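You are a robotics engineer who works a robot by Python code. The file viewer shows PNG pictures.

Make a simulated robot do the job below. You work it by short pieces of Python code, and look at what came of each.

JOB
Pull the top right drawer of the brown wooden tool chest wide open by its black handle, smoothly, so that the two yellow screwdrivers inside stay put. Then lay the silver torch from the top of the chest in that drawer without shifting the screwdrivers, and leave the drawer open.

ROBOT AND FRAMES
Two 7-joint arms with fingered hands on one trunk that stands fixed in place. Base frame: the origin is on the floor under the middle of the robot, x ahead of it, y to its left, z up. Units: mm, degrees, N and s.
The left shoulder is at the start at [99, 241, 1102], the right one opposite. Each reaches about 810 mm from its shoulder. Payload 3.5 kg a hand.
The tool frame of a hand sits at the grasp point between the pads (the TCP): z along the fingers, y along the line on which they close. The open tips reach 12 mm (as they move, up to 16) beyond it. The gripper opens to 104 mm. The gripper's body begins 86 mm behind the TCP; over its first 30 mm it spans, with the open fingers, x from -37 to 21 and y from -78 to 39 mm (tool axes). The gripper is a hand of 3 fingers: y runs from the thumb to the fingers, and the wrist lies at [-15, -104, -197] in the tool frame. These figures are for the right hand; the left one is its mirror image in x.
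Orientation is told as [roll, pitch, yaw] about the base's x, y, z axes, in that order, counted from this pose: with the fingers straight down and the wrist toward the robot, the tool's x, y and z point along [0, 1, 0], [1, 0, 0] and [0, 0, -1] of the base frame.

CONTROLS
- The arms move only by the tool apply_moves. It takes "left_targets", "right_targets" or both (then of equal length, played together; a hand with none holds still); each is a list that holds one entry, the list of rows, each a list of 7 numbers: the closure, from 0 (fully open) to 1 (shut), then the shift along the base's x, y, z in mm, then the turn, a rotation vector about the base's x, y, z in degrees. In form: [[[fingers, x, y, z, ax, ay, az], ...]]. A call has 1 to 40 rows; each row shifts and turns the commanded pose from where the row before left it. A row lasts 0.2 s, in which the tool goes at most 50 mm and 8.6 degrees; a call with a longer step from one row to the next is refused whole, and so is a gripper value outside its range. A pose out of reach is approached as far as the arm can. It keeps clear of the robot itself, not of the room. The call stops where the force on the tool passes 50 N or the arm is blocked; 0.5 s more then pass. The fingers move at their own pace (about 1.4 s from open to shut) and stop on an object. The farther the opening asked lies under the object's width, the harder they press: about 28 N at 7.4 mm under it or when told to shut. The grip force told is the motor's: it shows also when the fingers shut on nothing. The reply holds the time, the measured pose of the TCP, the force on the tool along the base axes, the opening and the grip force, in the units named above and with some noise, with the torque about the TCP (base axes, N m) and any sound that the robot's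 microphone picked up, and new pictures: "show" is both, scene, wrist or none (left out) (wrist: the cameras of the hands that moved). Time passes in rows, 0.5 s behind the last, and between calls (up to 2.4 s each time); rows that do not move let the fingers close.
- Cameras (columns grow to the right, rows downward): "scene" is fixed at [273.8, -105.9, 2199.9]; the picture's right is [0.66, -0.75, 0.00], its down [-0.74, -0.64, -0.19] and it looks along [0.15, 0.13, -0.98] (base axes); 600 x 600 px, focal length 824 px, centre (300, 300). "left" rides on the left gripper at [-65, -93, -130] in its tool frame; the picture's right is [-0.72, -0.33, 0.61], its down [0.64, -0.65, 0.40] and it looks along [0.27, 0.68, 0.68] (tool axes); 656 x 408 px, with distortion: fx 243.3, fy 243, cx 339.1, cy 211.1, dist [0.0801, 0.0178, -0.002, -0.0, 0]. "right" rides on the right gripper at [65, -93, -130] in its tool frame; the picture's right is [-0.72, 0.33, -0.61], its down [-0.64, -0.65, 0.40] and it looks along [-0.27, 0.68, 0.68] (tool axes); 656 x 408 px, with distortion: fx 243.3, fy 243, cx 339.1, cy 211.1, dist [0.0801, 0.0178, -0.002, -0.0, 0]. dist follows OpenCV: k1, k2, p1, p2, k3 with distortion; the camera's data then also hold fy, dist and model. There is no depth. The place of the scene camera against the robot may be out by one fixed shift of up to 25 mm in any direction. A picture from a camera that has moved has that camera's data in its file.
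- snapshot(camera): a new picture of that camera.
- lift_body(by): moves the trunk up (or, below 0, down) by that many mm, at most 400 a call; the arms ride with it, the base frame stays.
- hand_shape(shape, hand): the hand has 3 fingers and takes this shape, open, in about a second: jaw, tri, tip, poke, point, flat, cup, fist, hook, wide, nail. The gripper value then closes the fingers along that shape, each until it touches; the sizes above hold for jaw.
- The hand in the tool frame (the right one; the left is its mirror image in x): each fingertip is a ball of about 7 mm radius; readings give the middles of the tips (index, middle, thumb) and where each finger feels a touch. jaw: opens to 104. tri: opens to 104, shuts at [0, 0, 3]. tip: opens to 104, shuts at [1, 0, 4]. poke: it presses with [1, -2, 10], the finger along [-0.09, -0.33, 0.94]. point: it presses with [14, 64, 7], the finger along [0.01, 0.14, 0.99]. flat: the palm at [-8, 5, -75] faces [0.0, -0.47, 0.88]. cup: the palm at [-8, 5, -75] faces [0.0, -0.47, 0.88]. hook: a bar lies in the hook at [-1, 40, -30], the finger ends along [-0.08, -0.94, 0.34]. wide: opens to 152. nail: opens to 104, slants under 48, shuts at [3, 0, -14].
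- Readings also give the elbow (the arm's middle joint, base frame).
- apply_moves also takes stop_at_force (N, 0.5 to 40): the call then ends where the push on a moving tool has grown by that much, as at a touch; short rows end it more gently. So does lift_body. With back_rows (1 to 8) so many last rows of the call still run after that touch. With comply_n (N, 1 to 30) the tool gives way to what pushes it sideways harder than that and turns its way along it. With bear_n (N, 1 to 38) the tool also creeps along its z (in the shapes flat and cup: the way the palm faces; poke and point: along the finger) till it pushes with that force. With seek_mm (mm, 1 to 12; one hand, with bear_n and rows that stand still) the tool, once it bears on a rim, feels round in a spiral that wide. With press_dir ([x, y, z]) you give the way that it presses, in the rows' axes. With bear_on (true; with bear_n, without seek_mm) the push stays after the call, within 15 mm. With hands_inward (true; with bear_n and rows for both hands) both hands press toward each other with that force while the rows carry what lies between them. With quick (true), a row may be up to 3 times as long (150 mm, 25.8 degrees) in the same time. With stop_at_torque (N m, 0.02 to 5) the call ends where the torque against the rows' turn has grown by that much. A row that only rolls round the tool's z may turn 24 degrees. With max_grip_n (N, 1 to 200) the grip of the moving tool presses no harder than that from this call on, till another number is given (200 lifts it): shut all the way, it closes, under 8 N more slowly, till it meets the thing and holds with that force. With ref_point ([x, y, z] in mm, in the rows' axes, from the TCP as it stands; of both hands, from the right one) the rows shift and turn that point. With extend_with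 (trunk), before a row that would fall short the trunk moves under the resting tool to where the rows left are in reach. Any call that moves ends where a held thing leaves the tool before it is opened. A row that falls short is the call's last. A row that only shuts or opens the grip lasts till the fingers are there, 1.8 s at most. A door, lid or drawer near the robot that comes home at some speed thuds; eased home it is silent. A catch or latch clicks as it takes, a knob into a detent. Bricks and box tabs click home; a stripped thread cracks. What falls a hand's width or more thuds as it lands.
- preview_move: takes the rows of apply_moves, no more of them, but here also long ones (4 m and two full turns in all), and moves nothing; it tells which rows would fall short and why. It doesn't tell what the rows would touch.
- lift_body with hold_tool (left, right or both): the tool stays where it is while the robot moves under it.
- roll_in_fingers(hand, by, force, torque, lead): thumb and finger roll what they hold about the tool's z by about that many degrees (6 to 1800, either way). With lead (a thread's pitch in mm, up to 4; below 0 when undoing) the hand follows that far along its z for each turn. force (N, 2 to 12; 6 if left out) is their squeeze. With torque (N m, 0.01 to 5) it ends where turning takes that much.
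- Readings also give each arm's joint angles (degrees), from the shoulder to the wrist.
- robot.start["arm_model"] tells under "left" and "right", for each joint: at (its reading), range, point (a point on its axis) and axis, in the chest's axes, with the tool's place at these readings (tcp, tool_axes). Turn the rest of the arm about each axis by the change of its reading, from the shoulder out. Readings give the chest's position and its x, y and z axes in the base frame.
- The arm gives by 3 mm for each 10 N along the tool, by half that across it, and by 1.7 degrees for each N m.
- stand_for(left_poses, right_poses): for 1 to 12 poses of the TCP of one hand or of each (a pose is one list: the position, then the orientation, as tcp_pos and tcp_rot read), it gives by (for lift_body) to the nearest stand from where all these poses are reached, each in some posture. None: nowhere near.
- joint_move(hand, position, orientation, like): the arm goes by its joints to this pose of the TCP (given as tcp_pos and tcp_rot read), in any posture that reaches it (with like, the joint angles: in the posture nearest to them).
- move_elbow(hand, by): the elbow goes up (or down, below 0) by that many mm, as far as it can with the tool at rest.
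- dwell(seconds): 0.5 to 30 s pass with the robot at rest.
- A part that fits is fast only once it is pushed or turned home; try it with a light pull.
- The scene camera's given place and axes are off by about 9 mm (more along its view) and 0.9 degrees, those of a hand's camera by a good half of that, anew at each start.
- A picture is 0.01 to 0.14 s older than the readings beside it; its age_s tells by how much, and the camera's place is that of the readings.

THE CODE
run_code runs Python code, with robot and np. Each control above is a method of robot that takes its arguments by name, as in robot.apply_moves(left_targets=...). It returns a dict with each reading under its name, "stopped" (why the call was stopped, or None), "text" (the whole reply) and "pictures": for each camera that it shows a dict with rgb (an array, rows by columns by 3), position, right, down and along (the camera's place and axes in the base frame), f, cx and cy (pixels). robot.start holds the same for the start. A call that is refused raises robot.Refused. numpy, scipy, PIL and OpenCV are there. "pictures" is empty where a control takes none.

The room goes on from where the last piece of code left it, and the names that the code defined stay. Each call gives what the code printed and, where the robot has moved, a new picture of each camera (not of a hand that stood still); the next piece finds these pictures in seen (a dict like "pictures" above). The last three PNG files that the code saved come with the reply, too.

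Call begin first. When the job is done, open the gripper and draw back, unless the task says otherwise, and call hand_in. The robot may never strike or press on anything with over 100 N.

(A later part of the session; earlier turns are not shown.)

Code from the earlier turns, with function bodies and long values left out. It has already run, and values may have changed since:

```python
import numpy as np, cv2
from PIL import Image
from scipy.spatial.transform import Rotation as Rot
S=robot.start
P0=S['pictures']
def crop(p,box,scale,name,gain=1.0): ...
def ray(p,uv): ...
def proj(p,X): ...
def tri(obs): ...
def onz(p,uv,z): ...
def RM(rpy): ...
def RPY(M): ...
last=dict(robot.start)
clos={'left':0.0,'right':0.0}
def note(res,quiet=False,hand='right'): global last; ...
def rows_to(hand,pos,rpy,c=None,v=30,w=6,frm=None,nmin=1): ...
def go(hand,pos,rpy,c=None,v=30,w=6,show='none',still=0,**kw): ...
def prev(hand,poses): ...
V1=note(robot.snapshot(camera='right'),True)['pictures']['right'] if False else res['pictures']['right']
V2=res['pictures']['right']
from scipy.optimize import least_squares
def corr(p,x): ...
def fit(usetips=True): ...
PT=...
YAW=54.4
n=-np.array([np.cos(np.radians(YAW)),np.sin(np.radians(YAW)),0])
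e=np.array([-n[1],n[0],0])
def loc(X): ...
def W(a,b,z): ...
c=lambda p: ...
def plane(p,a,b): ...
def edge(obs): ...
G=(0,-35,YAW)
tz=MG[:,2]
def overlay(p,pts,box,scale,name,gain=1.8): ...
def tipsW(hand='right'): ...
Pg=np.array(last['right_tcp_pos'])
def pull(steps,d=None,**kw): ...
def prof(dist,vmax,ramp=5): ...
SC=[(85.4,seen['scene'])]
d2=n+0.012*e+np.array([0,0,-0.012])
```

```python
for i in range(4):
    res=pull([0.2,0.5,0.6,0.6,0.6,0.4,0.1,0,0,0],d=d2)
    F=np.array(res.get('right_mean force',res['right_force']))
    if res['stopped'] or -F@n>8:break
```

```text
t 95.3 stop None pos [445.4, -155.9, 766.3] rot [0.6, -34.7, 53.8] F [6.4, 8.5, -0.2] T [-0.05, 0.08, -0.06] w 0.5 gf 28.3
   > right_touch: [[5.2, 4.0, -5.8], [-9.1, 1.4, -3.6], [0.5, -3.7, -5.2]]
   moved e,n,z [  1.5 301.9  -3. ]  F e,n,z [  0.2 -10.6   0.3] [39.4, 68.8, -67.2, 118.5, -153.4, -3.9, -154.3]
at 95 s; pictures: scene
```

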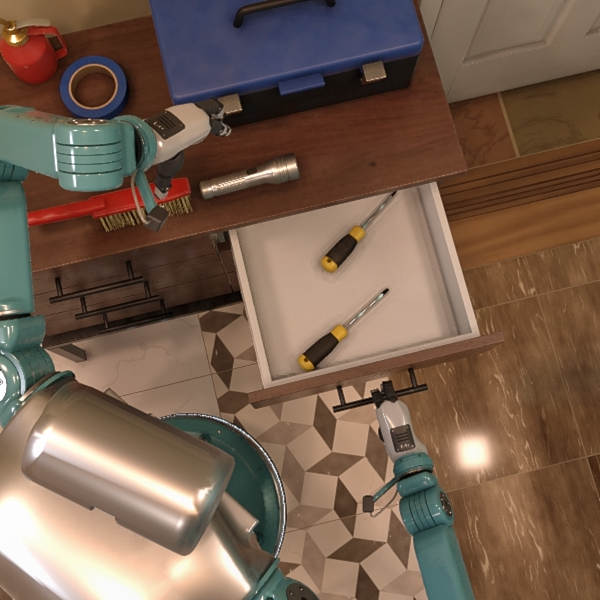

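```python
res=pull([-0.3,-0.6,-0.8,-0.8,-0.7,-0.4,-0.2,0,0,0])
note(robot.apply_moves(right_targets=[[[1.0,0,0,0,0,0,0]]*3],max_grip_n=8))
res=note(robot.apply_moves(right_targets=[[[cc,0,0,0,0,0,0] for cc in (0.96,0.93,0.9,0.87,0.84,0.8,0.75,0.7,0.66,0.66,0.66)]],show='both'))
clos['right']=0.66
print(res['right_fingertips'],res.get('right_touch'))
```

```text
t 97.4 stop None pos [445.7, -155.4, 766.3] rot [0.5, -34.7, 53.8] F [2.0, 3.0, 0.5] T [0.04, 0.02, -0.07] w 0.6 gf 28.2
   > right_touch: [[4.9, 3.1, -4.9], -, [-1.0, -2.6, -4.1]]
   moved e,n,z [  1.5 301.3  -3. ]  F e,n,z [-0.5 -2.9 -0.2] [39.6, 68.6, -67.2, 118.5, -153.4, -3.6, -154.3]
t 98.5 stop None pos [445.3, -154.3, 768.2] rot [0.4, -34.9, 53.9] F [0.9, 1.7, 0.9] T [0.01, 0.01, 0.0] w 0.1 gf 8.2
   > right_touch: [[6.3, 4.4, -5.3], -, [-0.5, -4.2, -6.4]]
t 102.3 stop None pos [444.1, -155.4, 767.1] rot [0.4, -34.9, 53.8] F [-2.3, -3.4, -1.5] T [0.02, -0.04, -0.05] w 35.5 gf 0.0
   > right_touch: [-, [-10.9, 44.2, -1.5], -]
[[6.1, 25.4, 3.7], [-10.9, 26.0, 4.6], [-0.9, -25.2, 2.9]] [None, [-10.9, 44.2, -1.5], None]
at 102 s; pictures: scene, right
```

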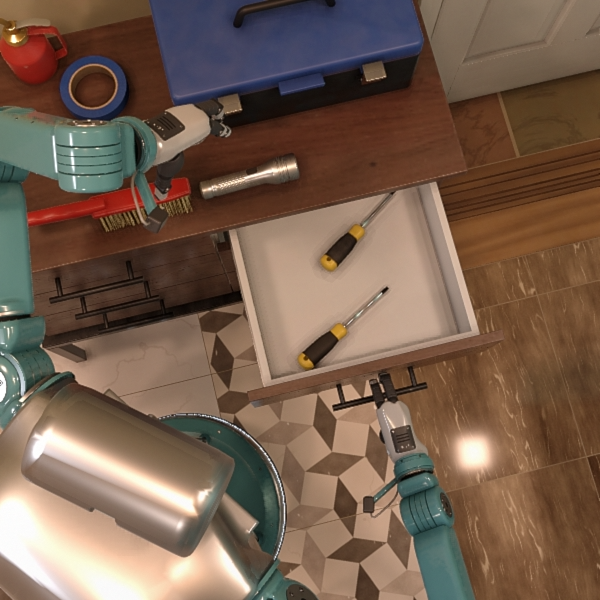

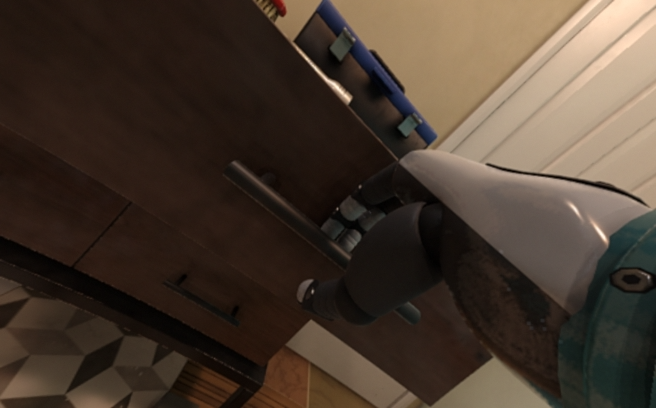

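```python
p=np.array(last['right_tcp_pos'])
go('right',p-tz*10+n*4,G,v=3,still=1)
go('right',p-tz*45+n*8,G,v=8,stop_at_force=4,still=1)
res=go('right',p-tz*45+n*50+[0,0,30],G,v=20,still=1,show='both')
SC.append((299,res['pictures']['scene']))
# screwdriver check in drawer coordinates
sc=P0['scene']
def yellow(p):
    hsv=cv2.cvtColor(p['rgb'],cv2.COLOR_RGB2HSV)
    m=((hsv[...,0]>17)&(hsv[...,0]<32)&(hsv[...,1]>150)&(hsv[...,2]>110)).astype(np.uint8)
    m[:195]=0;m[:,:250]=0;m[:,410:]=0;m[400:]=0
    k,lab,st,cen=cv2.connectedComponentsWithStats(m)
    return [(cen[i],st[i,4]) for i in range(1,k) if st[i,4]>60]
for d,p in SC:
    print(round(d),[ (np.round(loc(onz(p,uv,745))[:2]-[0,d],1),a) for uv,a in yellow(p)])
```

```text
t 103.9 stop None pos [437.8, -162.1, 776.4] rot [0.0, -34.9, 54.5] F [-0.2, 0.1, 0.2] T [0.03, 0.04, -0.01] w 36.2 gf 0.0
t 105.8 stop None pos [426.4, -183.3, 803.9] rot [0.0, -34.9, 54.5] F [-0.3, 0.4, -0.4] T [-0.01, 0.03, 0.0] w 36.2 gf 0.0
t 107.0 stop None pos [399.1, -216.4, 835.9] rot [-0.2, -35.4, 54.6] F [-0.1, 0.7, -1.0] T [-0.01, 0.03, 0.01] w 36.2 gf 0.1
85 [(array([ -46.6, -155.3]), np.int32(133)), (array([-120.8, -121.2]), np.int32(71))]
142 [(array([ -46.6, -156.7]), np.int32(141)), (array([-119.9, -120.7]), np.int32(101))]
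195 [(array([ -31.6, -273.7]), np.int32(66)), (array([ -46.4, -155.1]), np.int32(159)), (array([-119.3, -117.5]), np.int32(122))]
241 [(array([ -34.9, -280.1]), np.int32(143)), (array([ -46.1, -155.1]), np.int32(155)), (array([-119.2, -116.9]), np.int32(131))]
287 [(array([  30.7, -326.2]), np.int32(145)), (array([ -34.8, -280.5]), np.int32(158)), (array([ -46.2, -155.9]), np.int32(156)), (array([-118.6, -116.5]), np.int32(136))]
301 [(array([  30.6, -325.1]), np.int32(143)), (array([ -35. , -279.7]), np.int32(159)), (array([ -45.7, -154.4]), np.int32(161)), (array([-118.6, -114.8]), np.int32(134))]
299 [(array([  30.5, -325.7]), np.int32(143)), (array([ -35. , -280.1]), np.int32(155)), (array([ -46. , -154.7]), np.int32(162)), (array([-118.5, -115.2]), np.int32(133))]
at 107 s; pictures: scene, right
```

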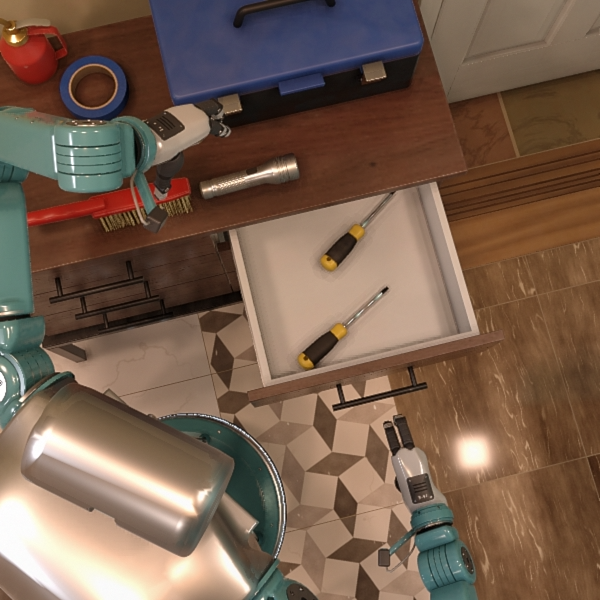

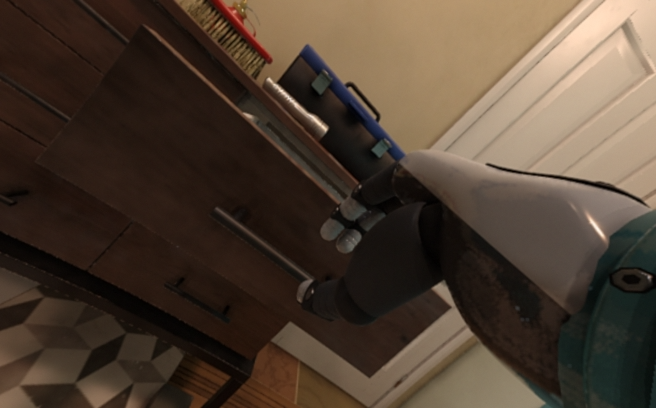

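```python
print(last['right_joint angles'])
prev('right',[(W(0,400,960),(0,-20,YAW)),(W(20,250,960),(0,10,YAW)),(W(-40,130,960),(0,10,YAW)),(W(-130,-100,1000),(0,0,YAW)),(W(-130,-100,895),(0,0,YAW))])
go('right',W(0,400,960),(0,-20,YAW),v=35);print(last['right_joint angles'])
res=go('right',W(60,260,950),(0,10,YAW),v=35,show='wrist',still=1);V6=res['pictures']['right'];print(last['right_joint angles'])
res=go('right',W(60,120,950),(0,10,YAW),v=35,show='wrist',still=1);V7=res['pictures']['right'];print(last['right_joint angles'])
crop(V6,(0,0,656,408),2,'a.png',1.3)
crop(V7,(0,0,656,408),2,'b.png',1.3)
```

```text
[37.2, 91.1, -65.1, 130.3, -146.2, -14.4, -155.1]
right hand would fall short: row 2, 3, 4, 5 (row 2: joint 2, 5 at its end (1 is at the shoulder); short by 72.0 mm and 14.0 degrees; the last pose is in reach with the trunk moved by -50.0 mm; with extend_with the robot looks for a place from which the rows are in reach)
right fingertips at the last pose, as now bent (base frame): [[579.0, 265.0, 889.0], [592.0, 255.0, 889.0], [554.0, 221.0, 890.0]]
t 108.5 stop None pos [382.6, -241.2, 959.6] rot [0.2, -19.7, 54.3] F [0.2, 0.4, 0.2] T [-0.01, -0.01, 0.0] w 36.2 gf 0.0
[17.9, 131.0, -26.9, 141.6, -142.1, -18.8, -124.8]
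t 109.8 stop None pos [457.7, -196.3, 952.5] rot [0.1, -3.7, 54.2] F [-0.4, -0.1, 0.5] T [-0.02, 0.02, 0.03] w 36.2 gf 0.0
   > right hand out of reach, approached as far as the arm can: row 4 (row 4: joint 2, 5 at its end (1 is at the shoulder); short by 5.0 mm and 1.0 degrees)
[-8.6, 147.6, 5.8, 127.1, -160.4, -13.7, -84.7]
t 110.3 stop None pos [461.2, -193.3, 950.9] rot [0.2, -3.8, 54.1] F [0.1, -0.4, 0.4] T [-0.01, -0.01, 0.0] w 36.2 gf 0.0
   > right hand out of reach, approached as far as the arm can: row 1 (row 1: joint 2, 5 at its end (1 is at the shoulder); short by 8.0 mm and 1.0 degrees)
[-9.9, 147.9, 7.0, 126.4, -159.9, -13.2, -84.8]
at 110 s; pictures: scene, right, a.png, b.png
```

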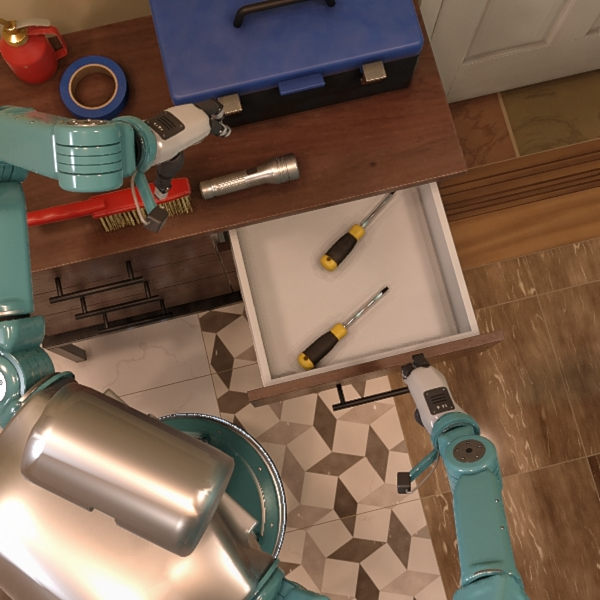

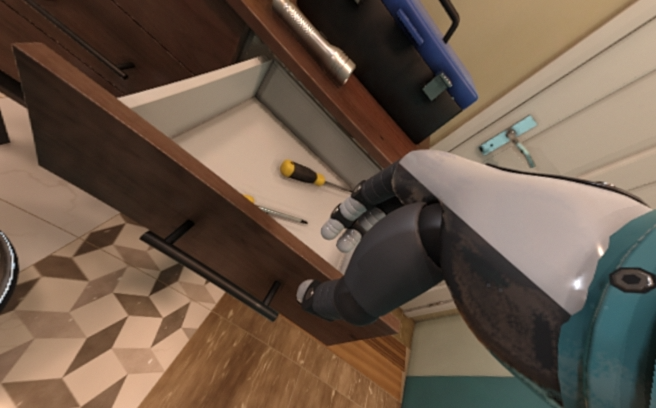

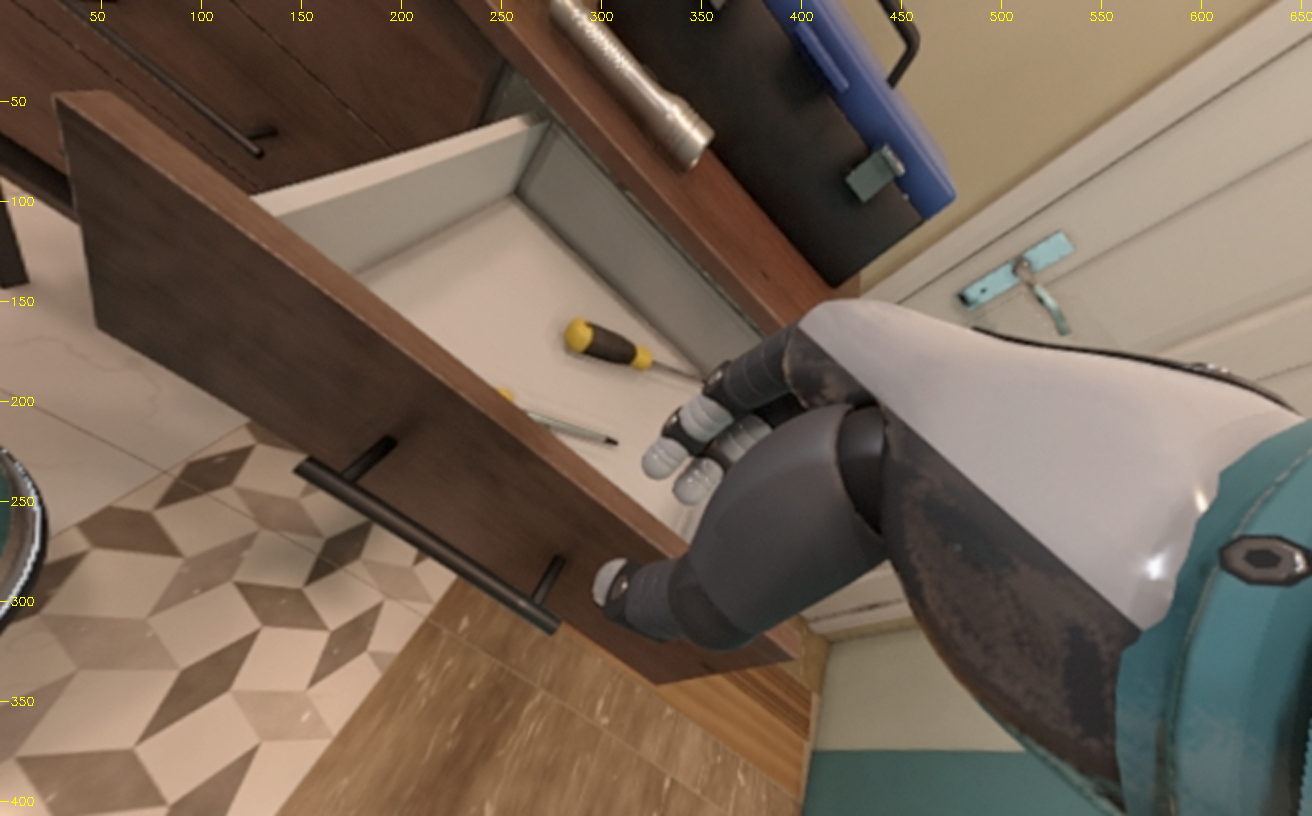

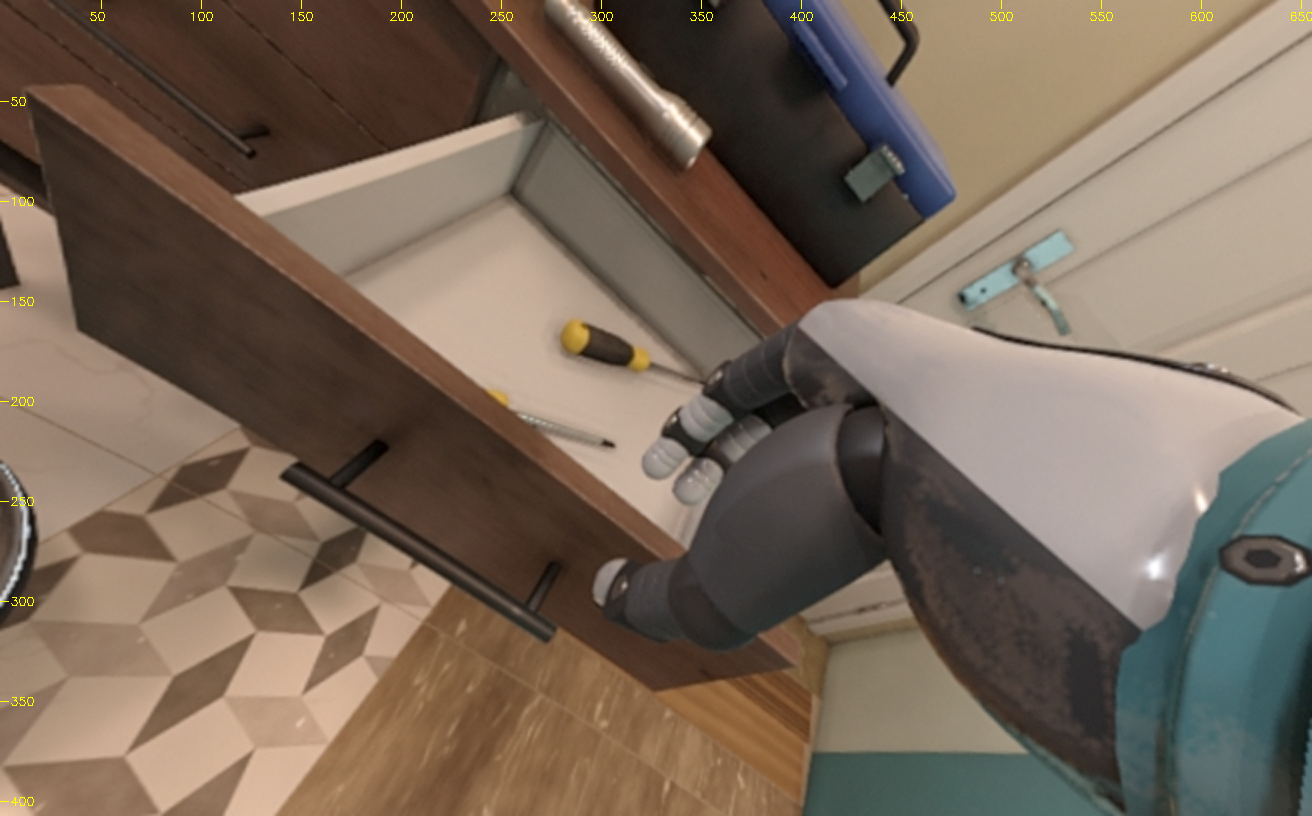

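```python
AM=S['arm_model']
def fk(hand,q,full=False):
    m=AM[hand];R=np.eye(3);t=np.zeros(3);pts=[]
    for i in range(7):
        a=np.array(m['axis'][i]);a=a/np.linalg.norm(a);p=np.array(m['point'][i])
        pts.append(R@p+t)
        Ri=Rot.from_rotvec(a*np.radians(q[i]-m['at'][i])).as_matrix()
        t=t+R@(p-Ri@p);R=R@Ri
    C=np.array(last['chest axes']).T;c0=np.array(last['chest position'])
    pos=C@(R@np.array(m['tcp'])+t)+c0;M=C@R@np.array(m['tool_axes']).T
    return (pos,M,[C@p+c0 for p in pts]) if full else (pos,M)
def ik(hand,pos,rpy,q0,wq=0.02):
    lo,hi=np.array(AM[hand]['range']).T;Mt=RM(rpy);mid=(lo+hi)/2
    def f(q):
        p,M=fk(hand,q)
        return np.concatenate([p-pos,Rot.from_matrix(M@Mt.T).as_rotvec(degrees=True)*4,wq*(q-q0),1.5*((q-mid)/(hi-lo)*2)**5])
    s=least_squares(f,np.clip(q0,lo+1,hi-1),bounds=(lo,hi))
    return s.x,np.linalg.norm(s.fun[:6])
q=np.array(last['right_joint angles']);p,M,pts=fk('right',q,True);print(p,RPY(M),last['right_tcp_pos'],pts[3],last['right_elbow'])
for nm,q0 in (('A',[97,42,-67,116,-100,69,-158]),('B',[97,42,-67,116,80,-69,22])):
    print(nm)
    for pos,rpy in [(W(0,350,1050),(0,0,YAW)),(W(60,200,980),(0,10,YAW)),(W(-130,-100,1000),(0,0,YAW)),(W(-130,-100,895),(0,0,YAW)),(W(-130,-100,895),(0,-15,YAW)),(W(-110,40,740),(0,0,YAW)),(W(-110,40,740),(0,0,YAW+40)),(W(-110,60,740),(0,0,YAW-90)),(W(100,150,740),(0,0,YAW+30)),(W(100,150,740),(0,0,YAW-90))]:
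        qq,err=ik('right',pos,rpy,np.array(q0,float));print(loc(pos).round(),rpy,qq.round(),round(err,1),fk('right',qq,True)[2][3].round())
print('left')
for pos,rpy in [(W(-130,-100,1000),(0,0,YAW)),(W(-130,-100,895),(0,0,YAW)),(W(-110,40,740),(0,0,YAW)),(W(-110,60,740),(0,0,YAW-90)),(W(-130,-100,895),(0,0,YAW-180))]:
    qq,err=ik('left',pos,rpy,np.array(last['left_joint angles']));print(loc(pos).round(),rpy,qq.round(),round(err,1))
```

```text
[ 460.207 -192.095  950.54 ] [ 0.144 -3.851 54.311] [461.2, -193.3, 950.9] [ 223.812 -396.919 1329.068] [223.6, -397.5, 1329.2]
A
[   0.  350. 1050.] (0, 0, 54.4) [  97.   65.  -50.  128.  -77.   82. -169.] 0.0 [ 246. -504. 1107.]
[ 60. 200. 980.] (0, 10, 54.4) [ 106.   36.  -78.   96.  -90.   77. -172.] 8.0 [ 357. -395. 1124.]
[-130. -100. 1000.] (0, 0, 54.4) [ 115.  -23.  -90.   39.  -85.   57. -170.] 11.2 [ 359.  -95. 1159.]
[-130. -100.  895.] (0, 0, 54.4) [ 101.  -23.  -90.   40.  -99.   52. -168.] 7.2 [ 365.  -95. 1095.]
[-130. -100.  895.] (0, -15, 54.4) [  96.  -12.  -90.   61. -120.   40. -150.] 0.0 [ 385. -149. 1070.]
[-110.   40.  740.] (0, 0, 54.4) [  82.    6.  -95.   83. -130.   48. -145.] 0.0 [ 381. -241.  993.]
[-110.   40.  740.] (0, 0, 94.4) [ 113.   -8. -140.   84.  -90.    1. -172.] 50.8 [ 394. -181. 1132.]
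[-110.   60.  740.] (0, 0, -35.6) [  84.  -18. -102.   66. -135.   98.  -55.] 0.0 [ 359. -120. 1006.]
[100. 150. 740.] (0, 0, 84.4) [ 106.   14. -147.   59. -164.  -38. -108.] 28.3 [ 396. -296. 1096.]
[100. 150. 740.] (0, 0, -35.6) [  86.   13.  -98.   77. -140.   86.  -72.] 0.0 [ 385. -282. 1014.]
B
[   0.  350. 1050.] (0, 0, 54.4) [103.  67. -57. 128. 105. -79.  11.] 0.0 [ 239. -508. 1119.]
[ 60. 200. 980.] (0, 10, 54.4) [102.  35. -73.  94.  89. -80.   5.] 0.0 [ 361. -391. 1110.]
[-130. -100. 1000.] (0, 0, 54.4) [115. -23. -90.  39.  95. -57.   9.] 11.2 [ 359.  -95. 1159.]
[-130. -100.  895.] (0, 0, 54.4) [101. -23. -90.  40.  81. -52.  12.] 7.2 [ 365.  -95. 1094.]
[-130. -100.  895.] (0, -15, 54.4) [ 92. -12. -83.  61.  55. -44.  26.] 0.0 [ 382. -147. 1051.]
[-110.   40.  740.] (0, 0, 54.4) [ 75.   6. -86.  83.  46. -54.  28.] 0.0 [ 368. -242.  963.]
[-110.   40.  740.] (0, 0, 94.4) [ 75.   1. -79.  63.  84. -57. -42.] 0.0 [ 369. -215.  968.]
[-110.   60.  740.] (0, 0, -35.6) [  79.  -17.  -97.   66.   38. -101.  121.] 0.0 [ 353. -123.  988.]
[100. 150. 740.] (0, 0, 84.4) [ 74.  19. -65.  53.  93. -66. -63.] 0.0 [ 362. -315.  974.]
[100. 150. 740.] (0, 0, -35.6) [ 79.  14. -87.  77.  32. -90. 102.] 0.0 [ 374. -283.  984.]
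left
[-130. -100. 1000.] (0, 0, 54.4) [ 124.   37. -100.  101.   73. -105.  112.] 0.0
[-130. -100.  895.] (0, 0, 54.4) [ 106.   38.  -97.  104.   59. -103.  117.] 0.0
[-110.   40.  740.] (0, 0, 54.4) [  86.   18. -101.   99.   47. -105.  139.] 0.0
[-110.   60.  740.] (0, 0, -35.6) [ 69.  43. -83. 114.  37. -56.  44.] 0.0
[-130. -100.  895.] (0, 0, -125.6) [  93.   31.  -68.   51.  109. -107. -101.] 0.1
at 110 s; pictures: none, as the robot has not moved
```

```python
scN=seen['scene']
# calibrate scene and left cameras on points known from the right camera
def calib(p,obs,sp=9,sr=0.9):
    f=lambda x:np.concatenate([x[:3]/sp,x[3:]/sr]+[(proj(corr(p,x),X)-uv)/0.8 for X,uv in obs])
    s_=least_squares(f,np.zeros(6));print('cal',s_.x,np.round(s_.fun[6:]*.8,1));return s_.x
obs=[(PT['hL'],(291,242.7)),(PT['hR'],(381.5,222)),(PT['postL'],(297,221.5)),(PT['postR'],(365.5,205)),(PT['h2L'],(292,265)),(PT['h2R'],(373,246)),(PT['hL']+n*299,(333,408.5)),(PT['hR']+n*299,(426,385.5))]
CS=calib(P0['scene'],obs,14)
cs=corr(scN,CS)
obs=[(PT['hL'],(494,257)),(PT['hR'],(487,181)),(PT['postL'],(470,247.5)),(PT['postR'],(467.5,192.5)),(PT['p2L'],(489,269))]
CL=calib(P0['left'],obs,5,.5)
l0=corr(P0['left'],CL)
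def T(o): X,r=tri(o);return loc(X).round(1),r.round(1)
print('knot',T([(cs,(372,163.5)),(c(P0['right']),(205.5,73.7)),(l0,(433.3,168.3)),(c(V7),(382,136.5))]))
print('corner',T([(cs,(466.5,170)),(c(P0['right']),(290.5,113)),(l0,(458,104))]))
print('head',T([(cs,(296,165.5)),(l0,(417.5,220)),(c(V1),(323,133)),(c(V2),(332,126)),(c(V7),(349,74))]))
print('tail',T([(cs,(202,190)),(l0,(418.5,314)),(c(V1),(239,57)),(c(V2),(243,45))]))
print('sd1 tip',T([(cs,(387,288)),(c(V7),(306,221.5))]))
print('sd2 butt',T([(cs,(328.5,262.5)),(c(V7),(286.5,167.5))]))
print('sd2 collar',T([(cs,(357,232)),(c(V7),(318,178.5))]))
print('front top L',T([(cs,(249,402)),(c(V7),(13,43))]))
crop(scN,(170,90,520,430),3.4,'a.png',1.3)
crop(V7,(100,0,400,260),4,'b.png',1.3)
```

```text
cal [ 4.909  9.41   0.175 -0.376  0.394  0.378] [ 0.1  1.1  0.2  0.6 -0.2 -0.5  0.  -0.2 -0.4 -0.4  0.3  0.  -0.4 -0.3  0.4 -0.2]
cal [ 4.427  0.57   1.238 -0.018  0.296 -0.291] [ 0.3 -0.2  0.3  0.4  0.   0.  -0.6  0.5  0.2 -0.7]
knot (array([ 77.5, -76.5, 880.3]), array([1.2, 0.5, 0.2, 1.2]))
corner (array([228.5, -28.3, 878.9]), array([0.3, 1.1, 1.2]))
head (array([-50.2, -94.8, 906.3]), array([0.7, 0.6, 0.8, 0.8, 1.3]))
tail (array([-211.9,  -94.6,  894.5]), array([1.1, 0.9, 2.3, 2. ]))
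sd1 tip (array([ 68.2, 110.5, 736.1]), array([0.5, 0.5]))
sd2 butt (array([-23.8,  41.4, 745.4]), array([0.2, 0.2]))
sd2 collar (array([ 40.8,  -2.1, 743.6]), array([0.4, 0.4]))
front top L (array([-215.7,  259.1,  852.9]), array([1.2, 1.2]))
at 110 s; pictures: a.png, b.png
```

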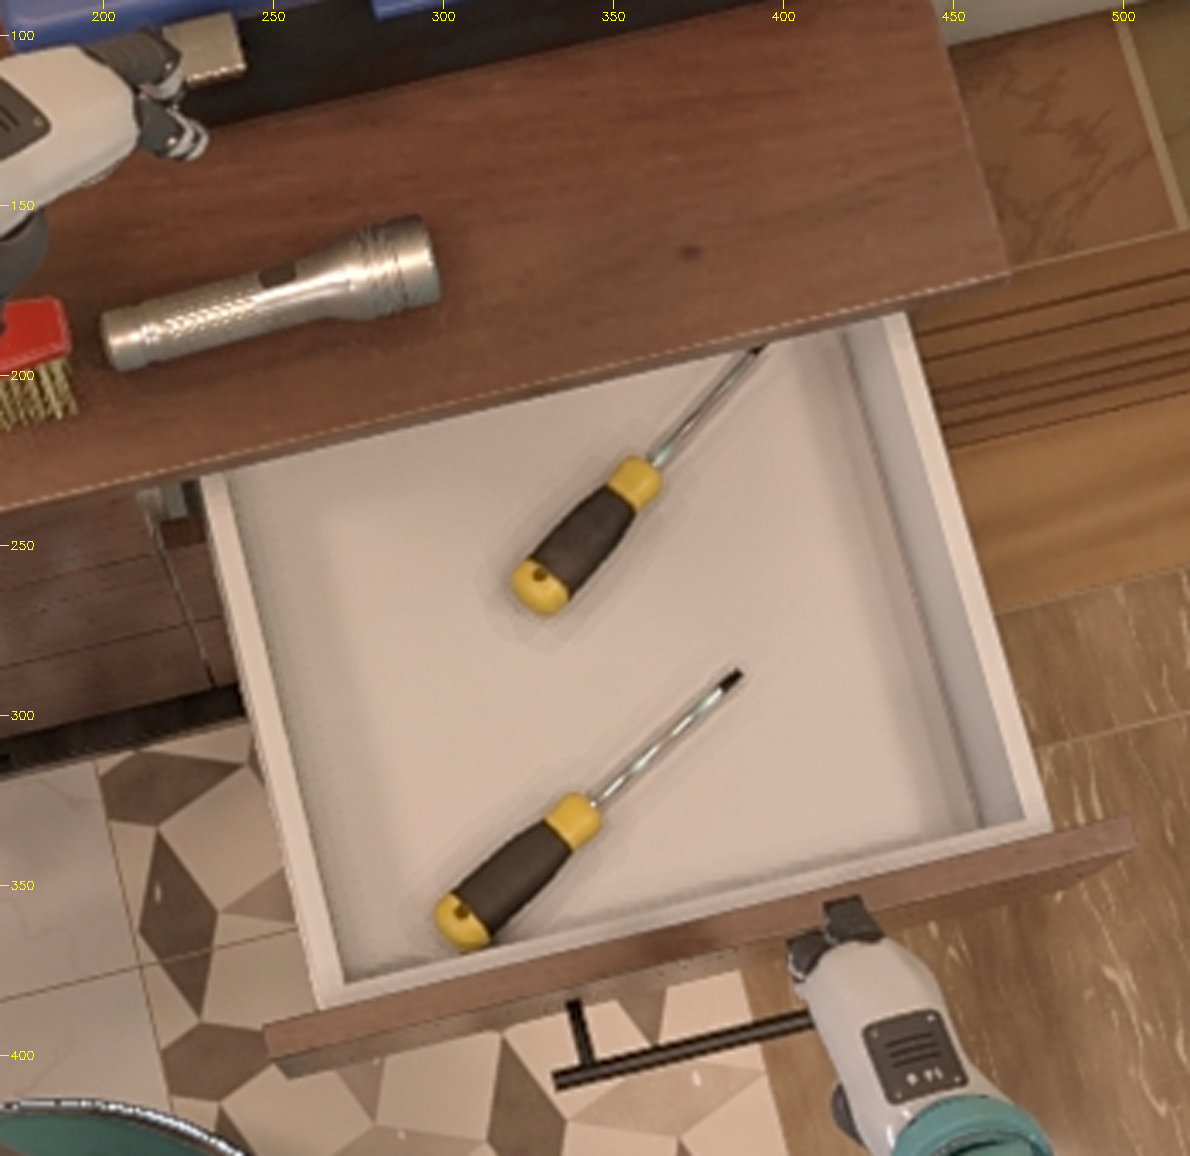

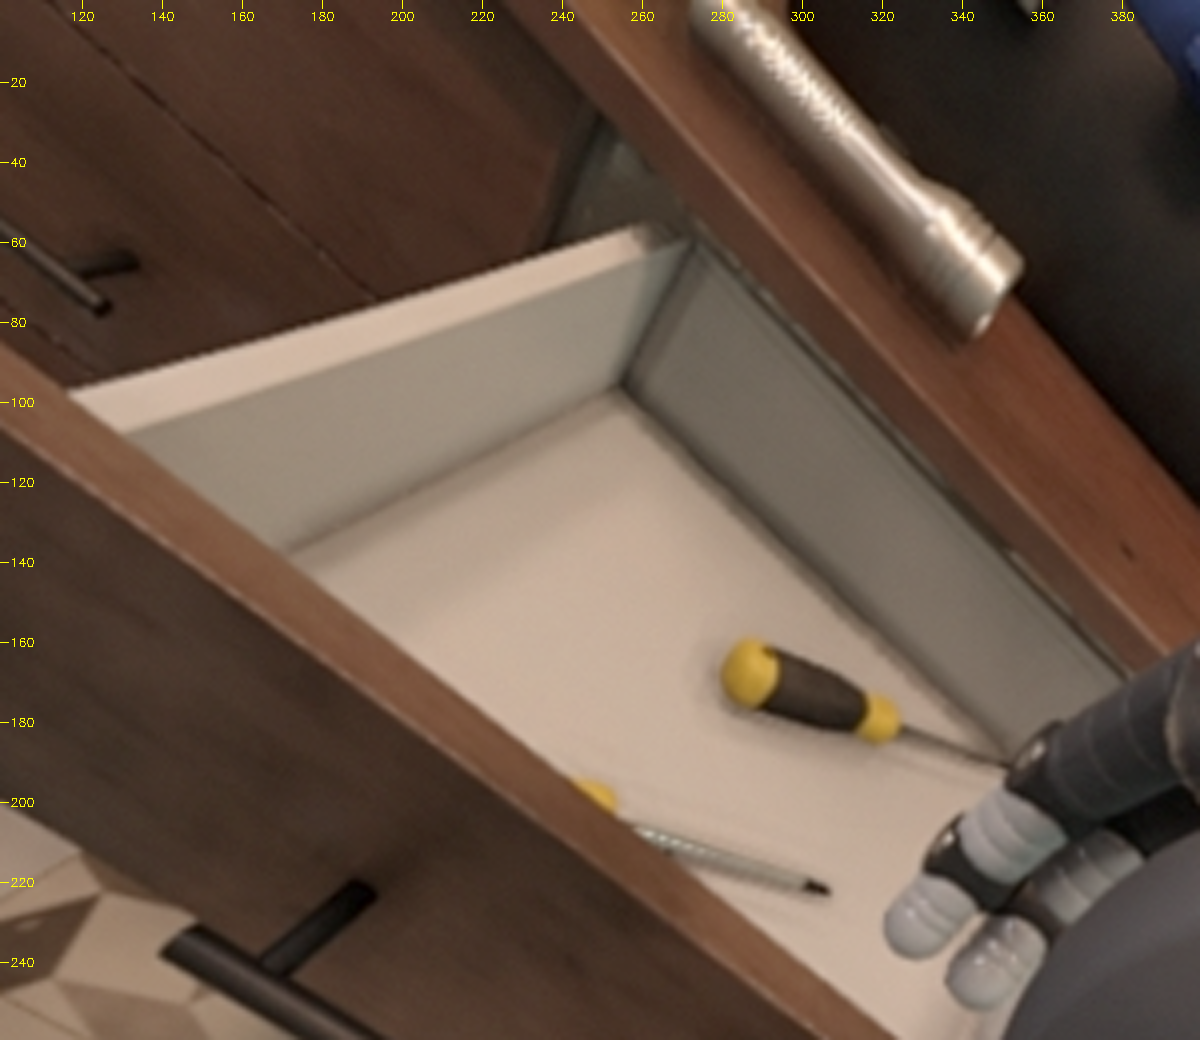

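```python
def rect(p,z,a0,a1,b0,b1,name,s=2.0,gain=1.3,marks=()):
    A,B=np.meshgrid(np.arange(a0,a1,1/s),np.arange(b0,b1,1/s))
    X=W(0,0,z)+A[...,None]*e+B[...,None]*n-p['position']
    x=X@p['right']/(X@p['along']);y=X@p['down']/(X@p['along'])
    fy=p.get('fy',p['f'])
    if 'dist' in p:
        k1,k2,p1,p2,k3=p['dist'];r2=x*x+y*y;f=1+k1*r2+k2*r2*r2
        x,y=x*f+2*p1*x*y+p2*(r2+2*x*x),y*f+p1*(r2+2*y*y)+2*p2*x*y
    im=cv2.remap(p['rgb'],(p['f']*x+p['cx']).astype(np.float32),(fy*y+p['cy']).astype(np.float32),cv2.INTER_CUBIC)
    im=np.ascontiguousarray(np.clip(255*(im/255.)**(1/gain),0,255).astype(np.uint8))
    st=50 if a1-a0>260 else 20
    for a in range(int(np.ceil(a0/st))*st,a1,st):
        for b in range(int(np.ceil(b0/st))*st,b1,st): cv2.drawMarker(im,(int((a-a0)*s),int((b-b0)*s)),(0,255,255),cv2.MARKER_CROSS,5)
        cv2.putText(im,str(a),(int((a-a0)*s)-12,12),0,0.4,(255,255,0))
    for b in range(int(np.ceil(b0/st))*st,b1,st): cv2.putText(im,str(b),(0,int((b-b0)*s)+4),0,0.4,(255,255,0))
    for a,b in marks: cv2.circle(im,(int((a-a0)*s),int((b-b0)*s)),3,(0,255,0),-1)
    Image.fromarray(im).save(name)
rect(cs,740,-260,260,-120,300,'a.png')
rect(cs,896,-300,60,-240,0,'b.png',3)
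print('floor back-left',loc(onz(c(V7),(255,96),730)),'floor left',loc(onz(c(V7),(172,138),730)))
print('left wall top inner',edge.__name__)
def edge_n(obs):
    A=[];b=[]
    for p,uv in obs:
        o,d=ray(p,uv); m=np.cross(d,n); m/=np.linalg.norm(m); A.append([m@e,m[2]]); b.append(m@(o-W(0,0,0)))
    return np.linalg.lstsq(np.array(A),np.array(b),rcond=None)[:2]
print(edge_n([(cs,(236.5,229)),(cs,(270.5,378)),(c(V7),(131,108)),(c(V7),(260,61))]))
print('toolbox bottom',loc(onz(c(V1),(267,52),880)),loc(onz(l0,(367,308),880)),loc(onz(l0,(384,149),880)),loc(onz(c(V7),(416,143),880)))
print('toolbox lid tab',T([(c(V1),(374,69)),(c(V2),(369,77))]),T([(cs,(281,95)),(l0,(350,206))]))
```

```text
floor back-left [-169.388  -83.919  730.   ] floor left [-170.902  144.406  730.   ]
left wall top inner edge
(array([-172.229,  825.473]), array([7.909]))
toolbox bottom [-217.421 -209.564  880.   ] [-211.85  -201.561  880.   ] [ 174.589 -201.111  880.   ] [ 177.822 -210.502  880.   ]
toolbox lid tab (array([ -54.7, -182.9, 1011.1]), array([0.1, 0.1])) (array([ -55.8, -174.5, 1010.9]), array([0.9, 0.9]))
at 110 s; pictures: a.png, b.png
```

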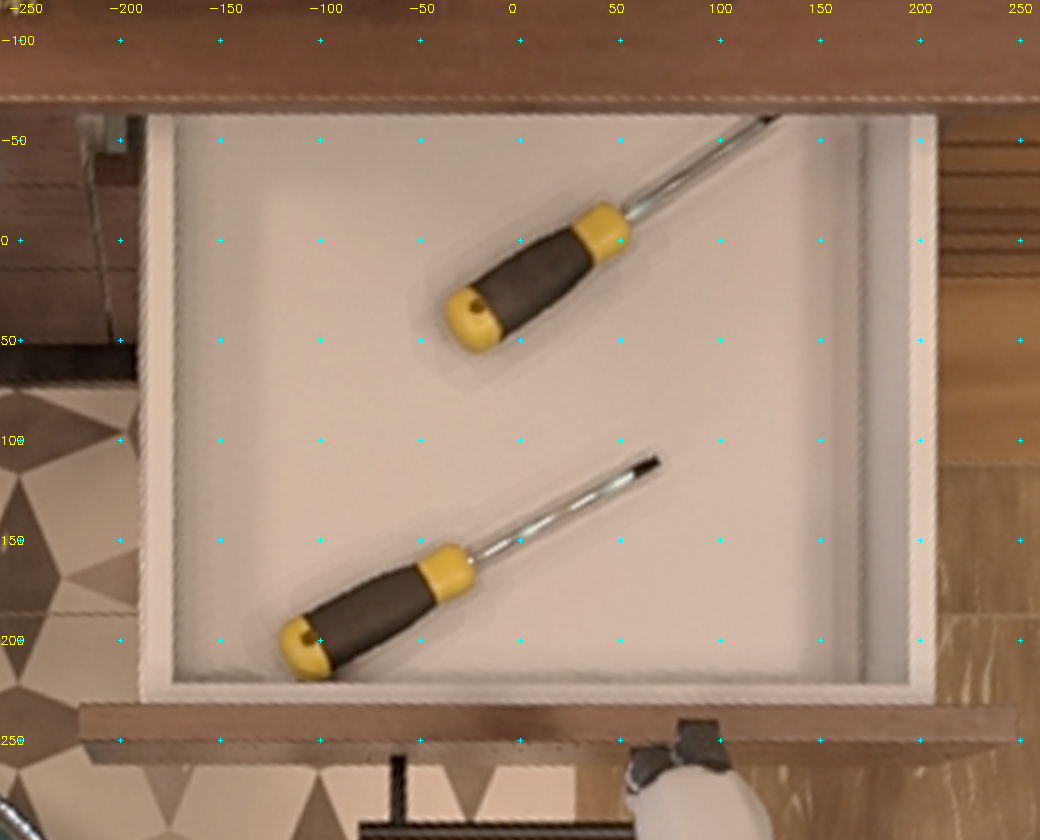

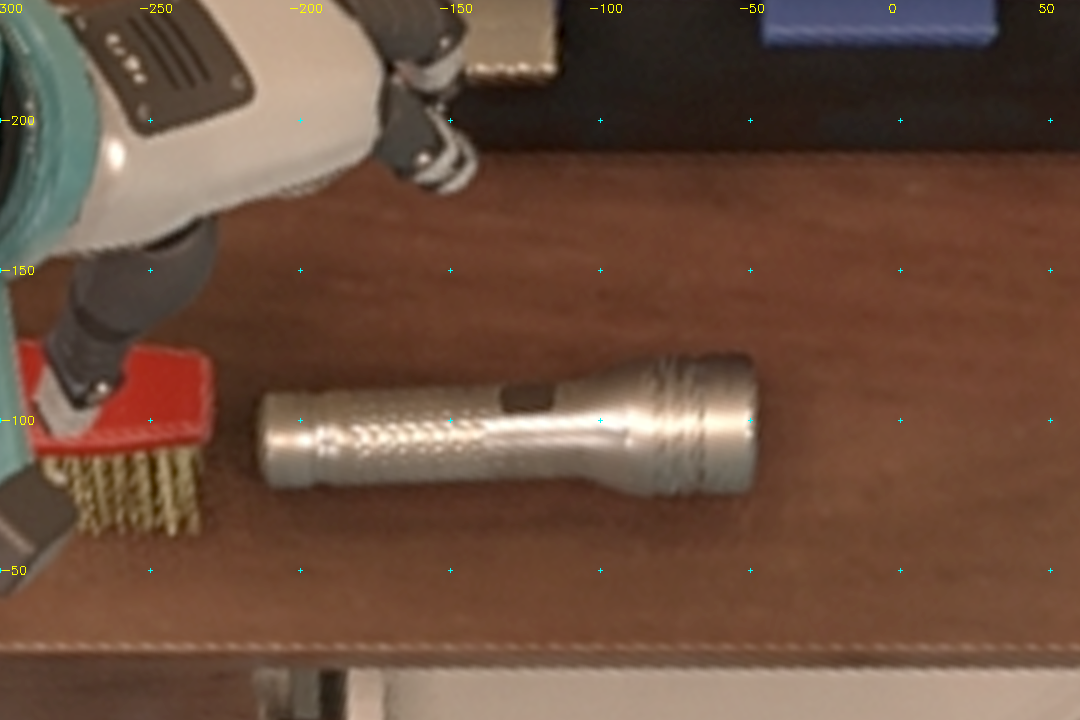

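```python
r=prev('right',[(W(60,370,965),(0,-12,YAW)),(W(170,400,980),(0,-15,YAW))])
if 'every row' in r['text']:
    go('right',W(60,370,965),(0,-12,YAW),v=25)
    go('right',W(170,400,980),(0,-15,YAW),v=30);print(last['right_joint angles'],last['right_elbow'])
c0=list(last['chest position'])
for dz in(0,80,150):
    last['chest position']=[c0[0],c0[1],c0[2]+dz];print('dz',dz)
    for pit in(0,10):
        for pos,rpy in [(W(-130,-96,1020),(0,pit,YAW)),(W(-130,-96,897),(0,pit,YAW)),(W(-108,60,960),(0,pit,YAW-85)),(W(-108,50,747),(0,pit,YAW-85))]:
            qq,err=ik('left',pos,rpy,np.array(last['left_joint angles']));pp=fk('left',qq,True)[2]
            print(loc(pos).round(),rpy,qq.round(),round(err,1),'elbow',loc(pp[3]).round(),'wrist',loc(pp[5]).round())
last['chest position']=c0
```

```text
every row is in reach
right fingertips at the last pose, as now bent (base frame): [[530.0, -315.0, 983.0], [544.0, -325.0, 983.0], [507.0, -358.0, 970.0]]
t 111.5 stop None pos [449.1, -250.2, 964.4] rot [0.1, -12.4, 54.7] F [0.2, 0.6, 0.5] T [0.0, 0.0, 0.0] w 36.2 gf 0.0
t 113.1 stop None pos [519.8, -338.8, 979.6] rot [0.0, -14.8, 54.4] F [-0.3, -0.9, -0.5] T [0.01, -0.02, 0.04] w 36.2 gf 0.1
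[-9.5, 136.1, -9.2, 99.8, -155.0, -42.8, -104.0] [205.2, -456.1, 1291.5]
dz 0
[-130.  -96. 1020.] (0, 0, 54.4) [ 127.   36. -101.  100.   76. -106.  111.] 0.0 elbow [-407.  -90. 1206.] wrist [-145.    8. 1217.]
[-130.  -96.  897.] (0, 0, 54.4) [ 107.   38.  -97.  104.   60. -103.  118.] 0.0 elbow [-399. -106. 1118.] wrist [-145.    8. 1094.]
[-108.   60.  960.] (0, 0, -30.6) [ 95.  43. -70. 124.  66. -81.  48.] 0.0 elbow [-423. -114. 1080.] wrist [-213.   54. 1157.]
[-108.   50.  747.] (0, 0, -30.6) [ 70.  43. -82. 115.  35. -59.  49.] 0.0 elbow [-454.  -95.  976.] wrist [-213.   44.  944.]
[-130.  -96. 1020.] (0, 10, 54.4) [ 125.   38.  -96.   94.   82. -104.  105.] 0.0 elbow [-414.  -97. 1194.] wrist [-145.  -27. 1232.]
[-130.  -96.  897.] (0, 10, 54.4) [ 104.   41.  -91.  100.   66. -100.  111.] 0.0 elbow [-412. -112. 1109.] wrist [-145.  -27. 1109.]
[-108.   60.  960.] (0, 10, -30.6) [ 99.  37. -72. 115.  75. -86.  45.] 0.0 elbow [-397. -106. 1097.] wrist [-178.   51. 1172.]
[-108.   50.  747.] (0, 10, -30.6) [ 75.  38. -83. 108.  48. -66.  43.] 0.0 elbow [-423.  -91.  986.] wrist [-178.   41.  959.]
dz 80
[-130.  -96. 1020.] (0, 0, 54.4) [ 115.   38.  -99.  104.   66. -104.  116.] 0.0 elbow [-401. -104. 1230.] wrist [-145.    8. 1217.]
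[-130.  -96.  897.] (0, 0, 54.4) [  93.   37.  -93.  102.   48. -101.  118.] 0.0 elbow [-399. -103. 1135.] wrist [-145.    8. 1094.]
[-108.   60.  960.] (0, 0, -30.6) [ 85.  44. -75. 124.  53. -74.  49.] 0.0 elbow [-436. -111. 1117.] wrist [-213.   54. 1157.]
[-108.   50.  747.] (0, 0, -30.6) [ 62.  40. -85. 104.  26. -50.  49.] 0.0 elbow [-455.  -75. 1020.] wrist [-213.   44.  944.]
[-130.  -96. 1020.] (0, 10, 54.4) [ 112.   40.  -93.   99.   72. -102.  110.] 0.0 elbow [-412. -109. 1220.] wrist [-145.  -27. 1232.]
[-130.  -96.  897.] (0, 10, 54.4) [ 91.  40. -87.  98.  55. -97. 112.] 0.0 elbow [-412. -107. 1131.] wrist [-145.  -27. 1109.]
[-108.   60.  960.] (0, 10, -30.6) [ 89.  39. -76. 116.  64. -80.  45.] 0.0 elbow [-406. -105. 1130.] wrist [-178.   51. 1172.]
[-108.   50.  747.] (0, 10, -30.6) [ 67.  35. -86.  98.  40. -57.  42.] 0.0 elbow [-423.  -73. 1031.] wrist [-178.   41.  959.]
dz 150
[-130.  -96. 1020.] (0, 0, 54.4) [ 102.   38.  -96.  104.   56. -103.  118.] 0.0 elbow [-399. -107. 1247.] wrist [-145.    8. 1217.]
[-130.  -96.  897.] (0, 0, 54.4) [ 81.  35. -90.  96.  38. -97. 118.] 0.0 elbow [-401.  -89. 1153.] wrist [-145.    8. 1094.]
[-108.   60.  960.] (0, 0, -30.6) [ 77.  44. -80. 121.  43. -67.  50.] 0.0 elbow [-444. -104. 1153.] wrist [-213.   54. 1157.]
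[-108.   50.  747.] (0, 0, -30.6) [ 55.  35. -84.  91.  20. -41.  48.] 0.0 elbow [-451.  -50. 1058.] wrist [-213.   44.  944.]
[-130.  -96. 1020.] (0, 10, 54.4) [100.  41. -89. 100.  62. -99. 111.] 0.0 elbow [-412. -111. 1239.] wrist [-145.  -27. 1232.]
[-130.  -96.  897.] (0, 10, 54.4) [ 80.  38. -84.  93.  46. -92. 111.] 0.0 elbow [-413.  -95. 1154.] wrist [-145.  -27. 1109.]
[-108.   60.  960.] (0, 10, -30.6) [ 81.  39. -80. 114.  54. -74.  45.] 0.0 elbow [-414.  -98. 1164.] wrist [-178.   51. 1172.]
[-108.   50.  747.] (0, 10, -30.6) [ 61.  30. -87.  86.  36. -48.  40.] 0.0 elbow [-418.  -49. 1071.] wrist [-178.   41.  959.]
at 113 s; pictures: scene, right
```

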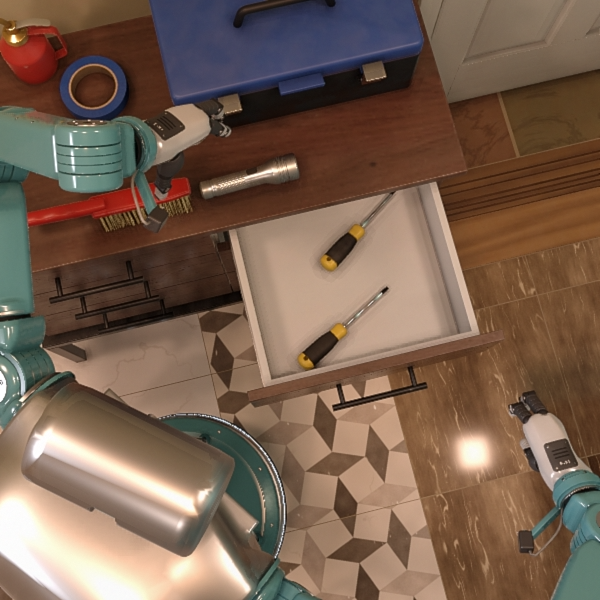

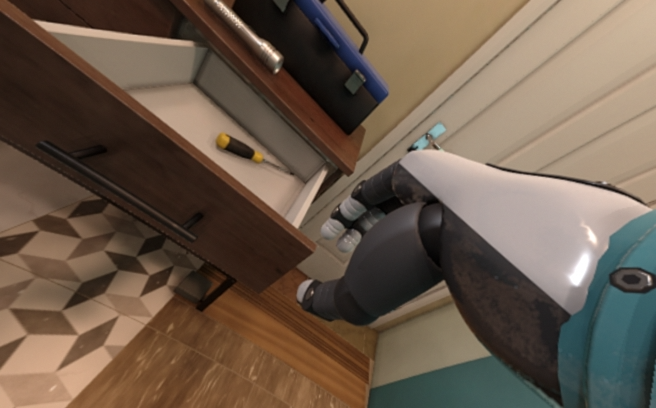

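```python
note(robot.lift_body(by=120),hand='left');print(last['chest position'],last['chest axes'],last['right_tcp_pos'])
GP=(0,8,YAW+1)
r=prev('left',[(W(-130,-60,1130),GP),(W(-130,-90,1000),GP),(W(-130,-96,897),GP),(W(-130,-90,980),GP),(W(-108,68,980),(0,8,YAW-85)),(W(-108,68,800),(0,8,YAW-85)),(W(-108,50,747),(0,8,YAW-85))])
if 'every row' in r['text']:
    res=go('left',W(-130,-40,1130),GP,c=0.45,v=30,show='wrist',still=1);L1=res['pictures']['left'];print(last['left_joint angles'],loc(last['left_elbow']))
    res=go('left',W(-130,-85,1000),GP,v=25,show='wrist',still=1);L2=res['pictures']['left'];print(last['left_joint angles'],loc(last['left_elbow']))
    crop(L1,(200,60,560,380),3,'a.png',1.3)
    crop(L2,(200,60,560,380),3,'b.png',1.3)
```

```text
t 115.2 stop None pos [470.3, 232.4, 1309.7] rot [-0.1, 0.2, 0.1] F [0.2, -0.4, 0.1] T [-0.03, 0.0, -0.02] w 103.5 gf 0.0
[40.7, 0.2, 1227.3] [[0.9938, 0.0, -0.1116], [0.0, 1.0, 0.0], [0.1116, 0.0, 0.9938]] [521.0, -340.1, 1099.0]
every row is in reach
left fingertips at the last pose, as now bent (base frame): [[545.0, 73.0, 737.0], [555.0, 87.0, 736.0], [449.0, 137.0, 753.0]]
t 118.3 stop None pos [533.0, 192.7, 1130.5] rot [0.1, 7.5, 55.1] F [-0.1, 0.3, -0.2] T [0.05, 0.02, 0.0] w 56.6 gf 0.0
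[119.9, 29.6, -101.4, 92.0, 83.3, -102.3, 112.6] [-408.529  -52.867 1331.   ]
t 120.3 stop None pos [560.6, 229.9, 1000.4] rot [-0.3, 8.2, 55.7] F [0.0, 0.3, -0.3] T [0.03, 0.0, -0.01] w 56.6 gf 0.0
[106.9, 33.0, -108.6, 90.1, 72.1, -88.2, 113.7] [-409.677  -72.337 1266.3  ]
at 120 s; pictures: scene, right, left, a.png, b.png
```

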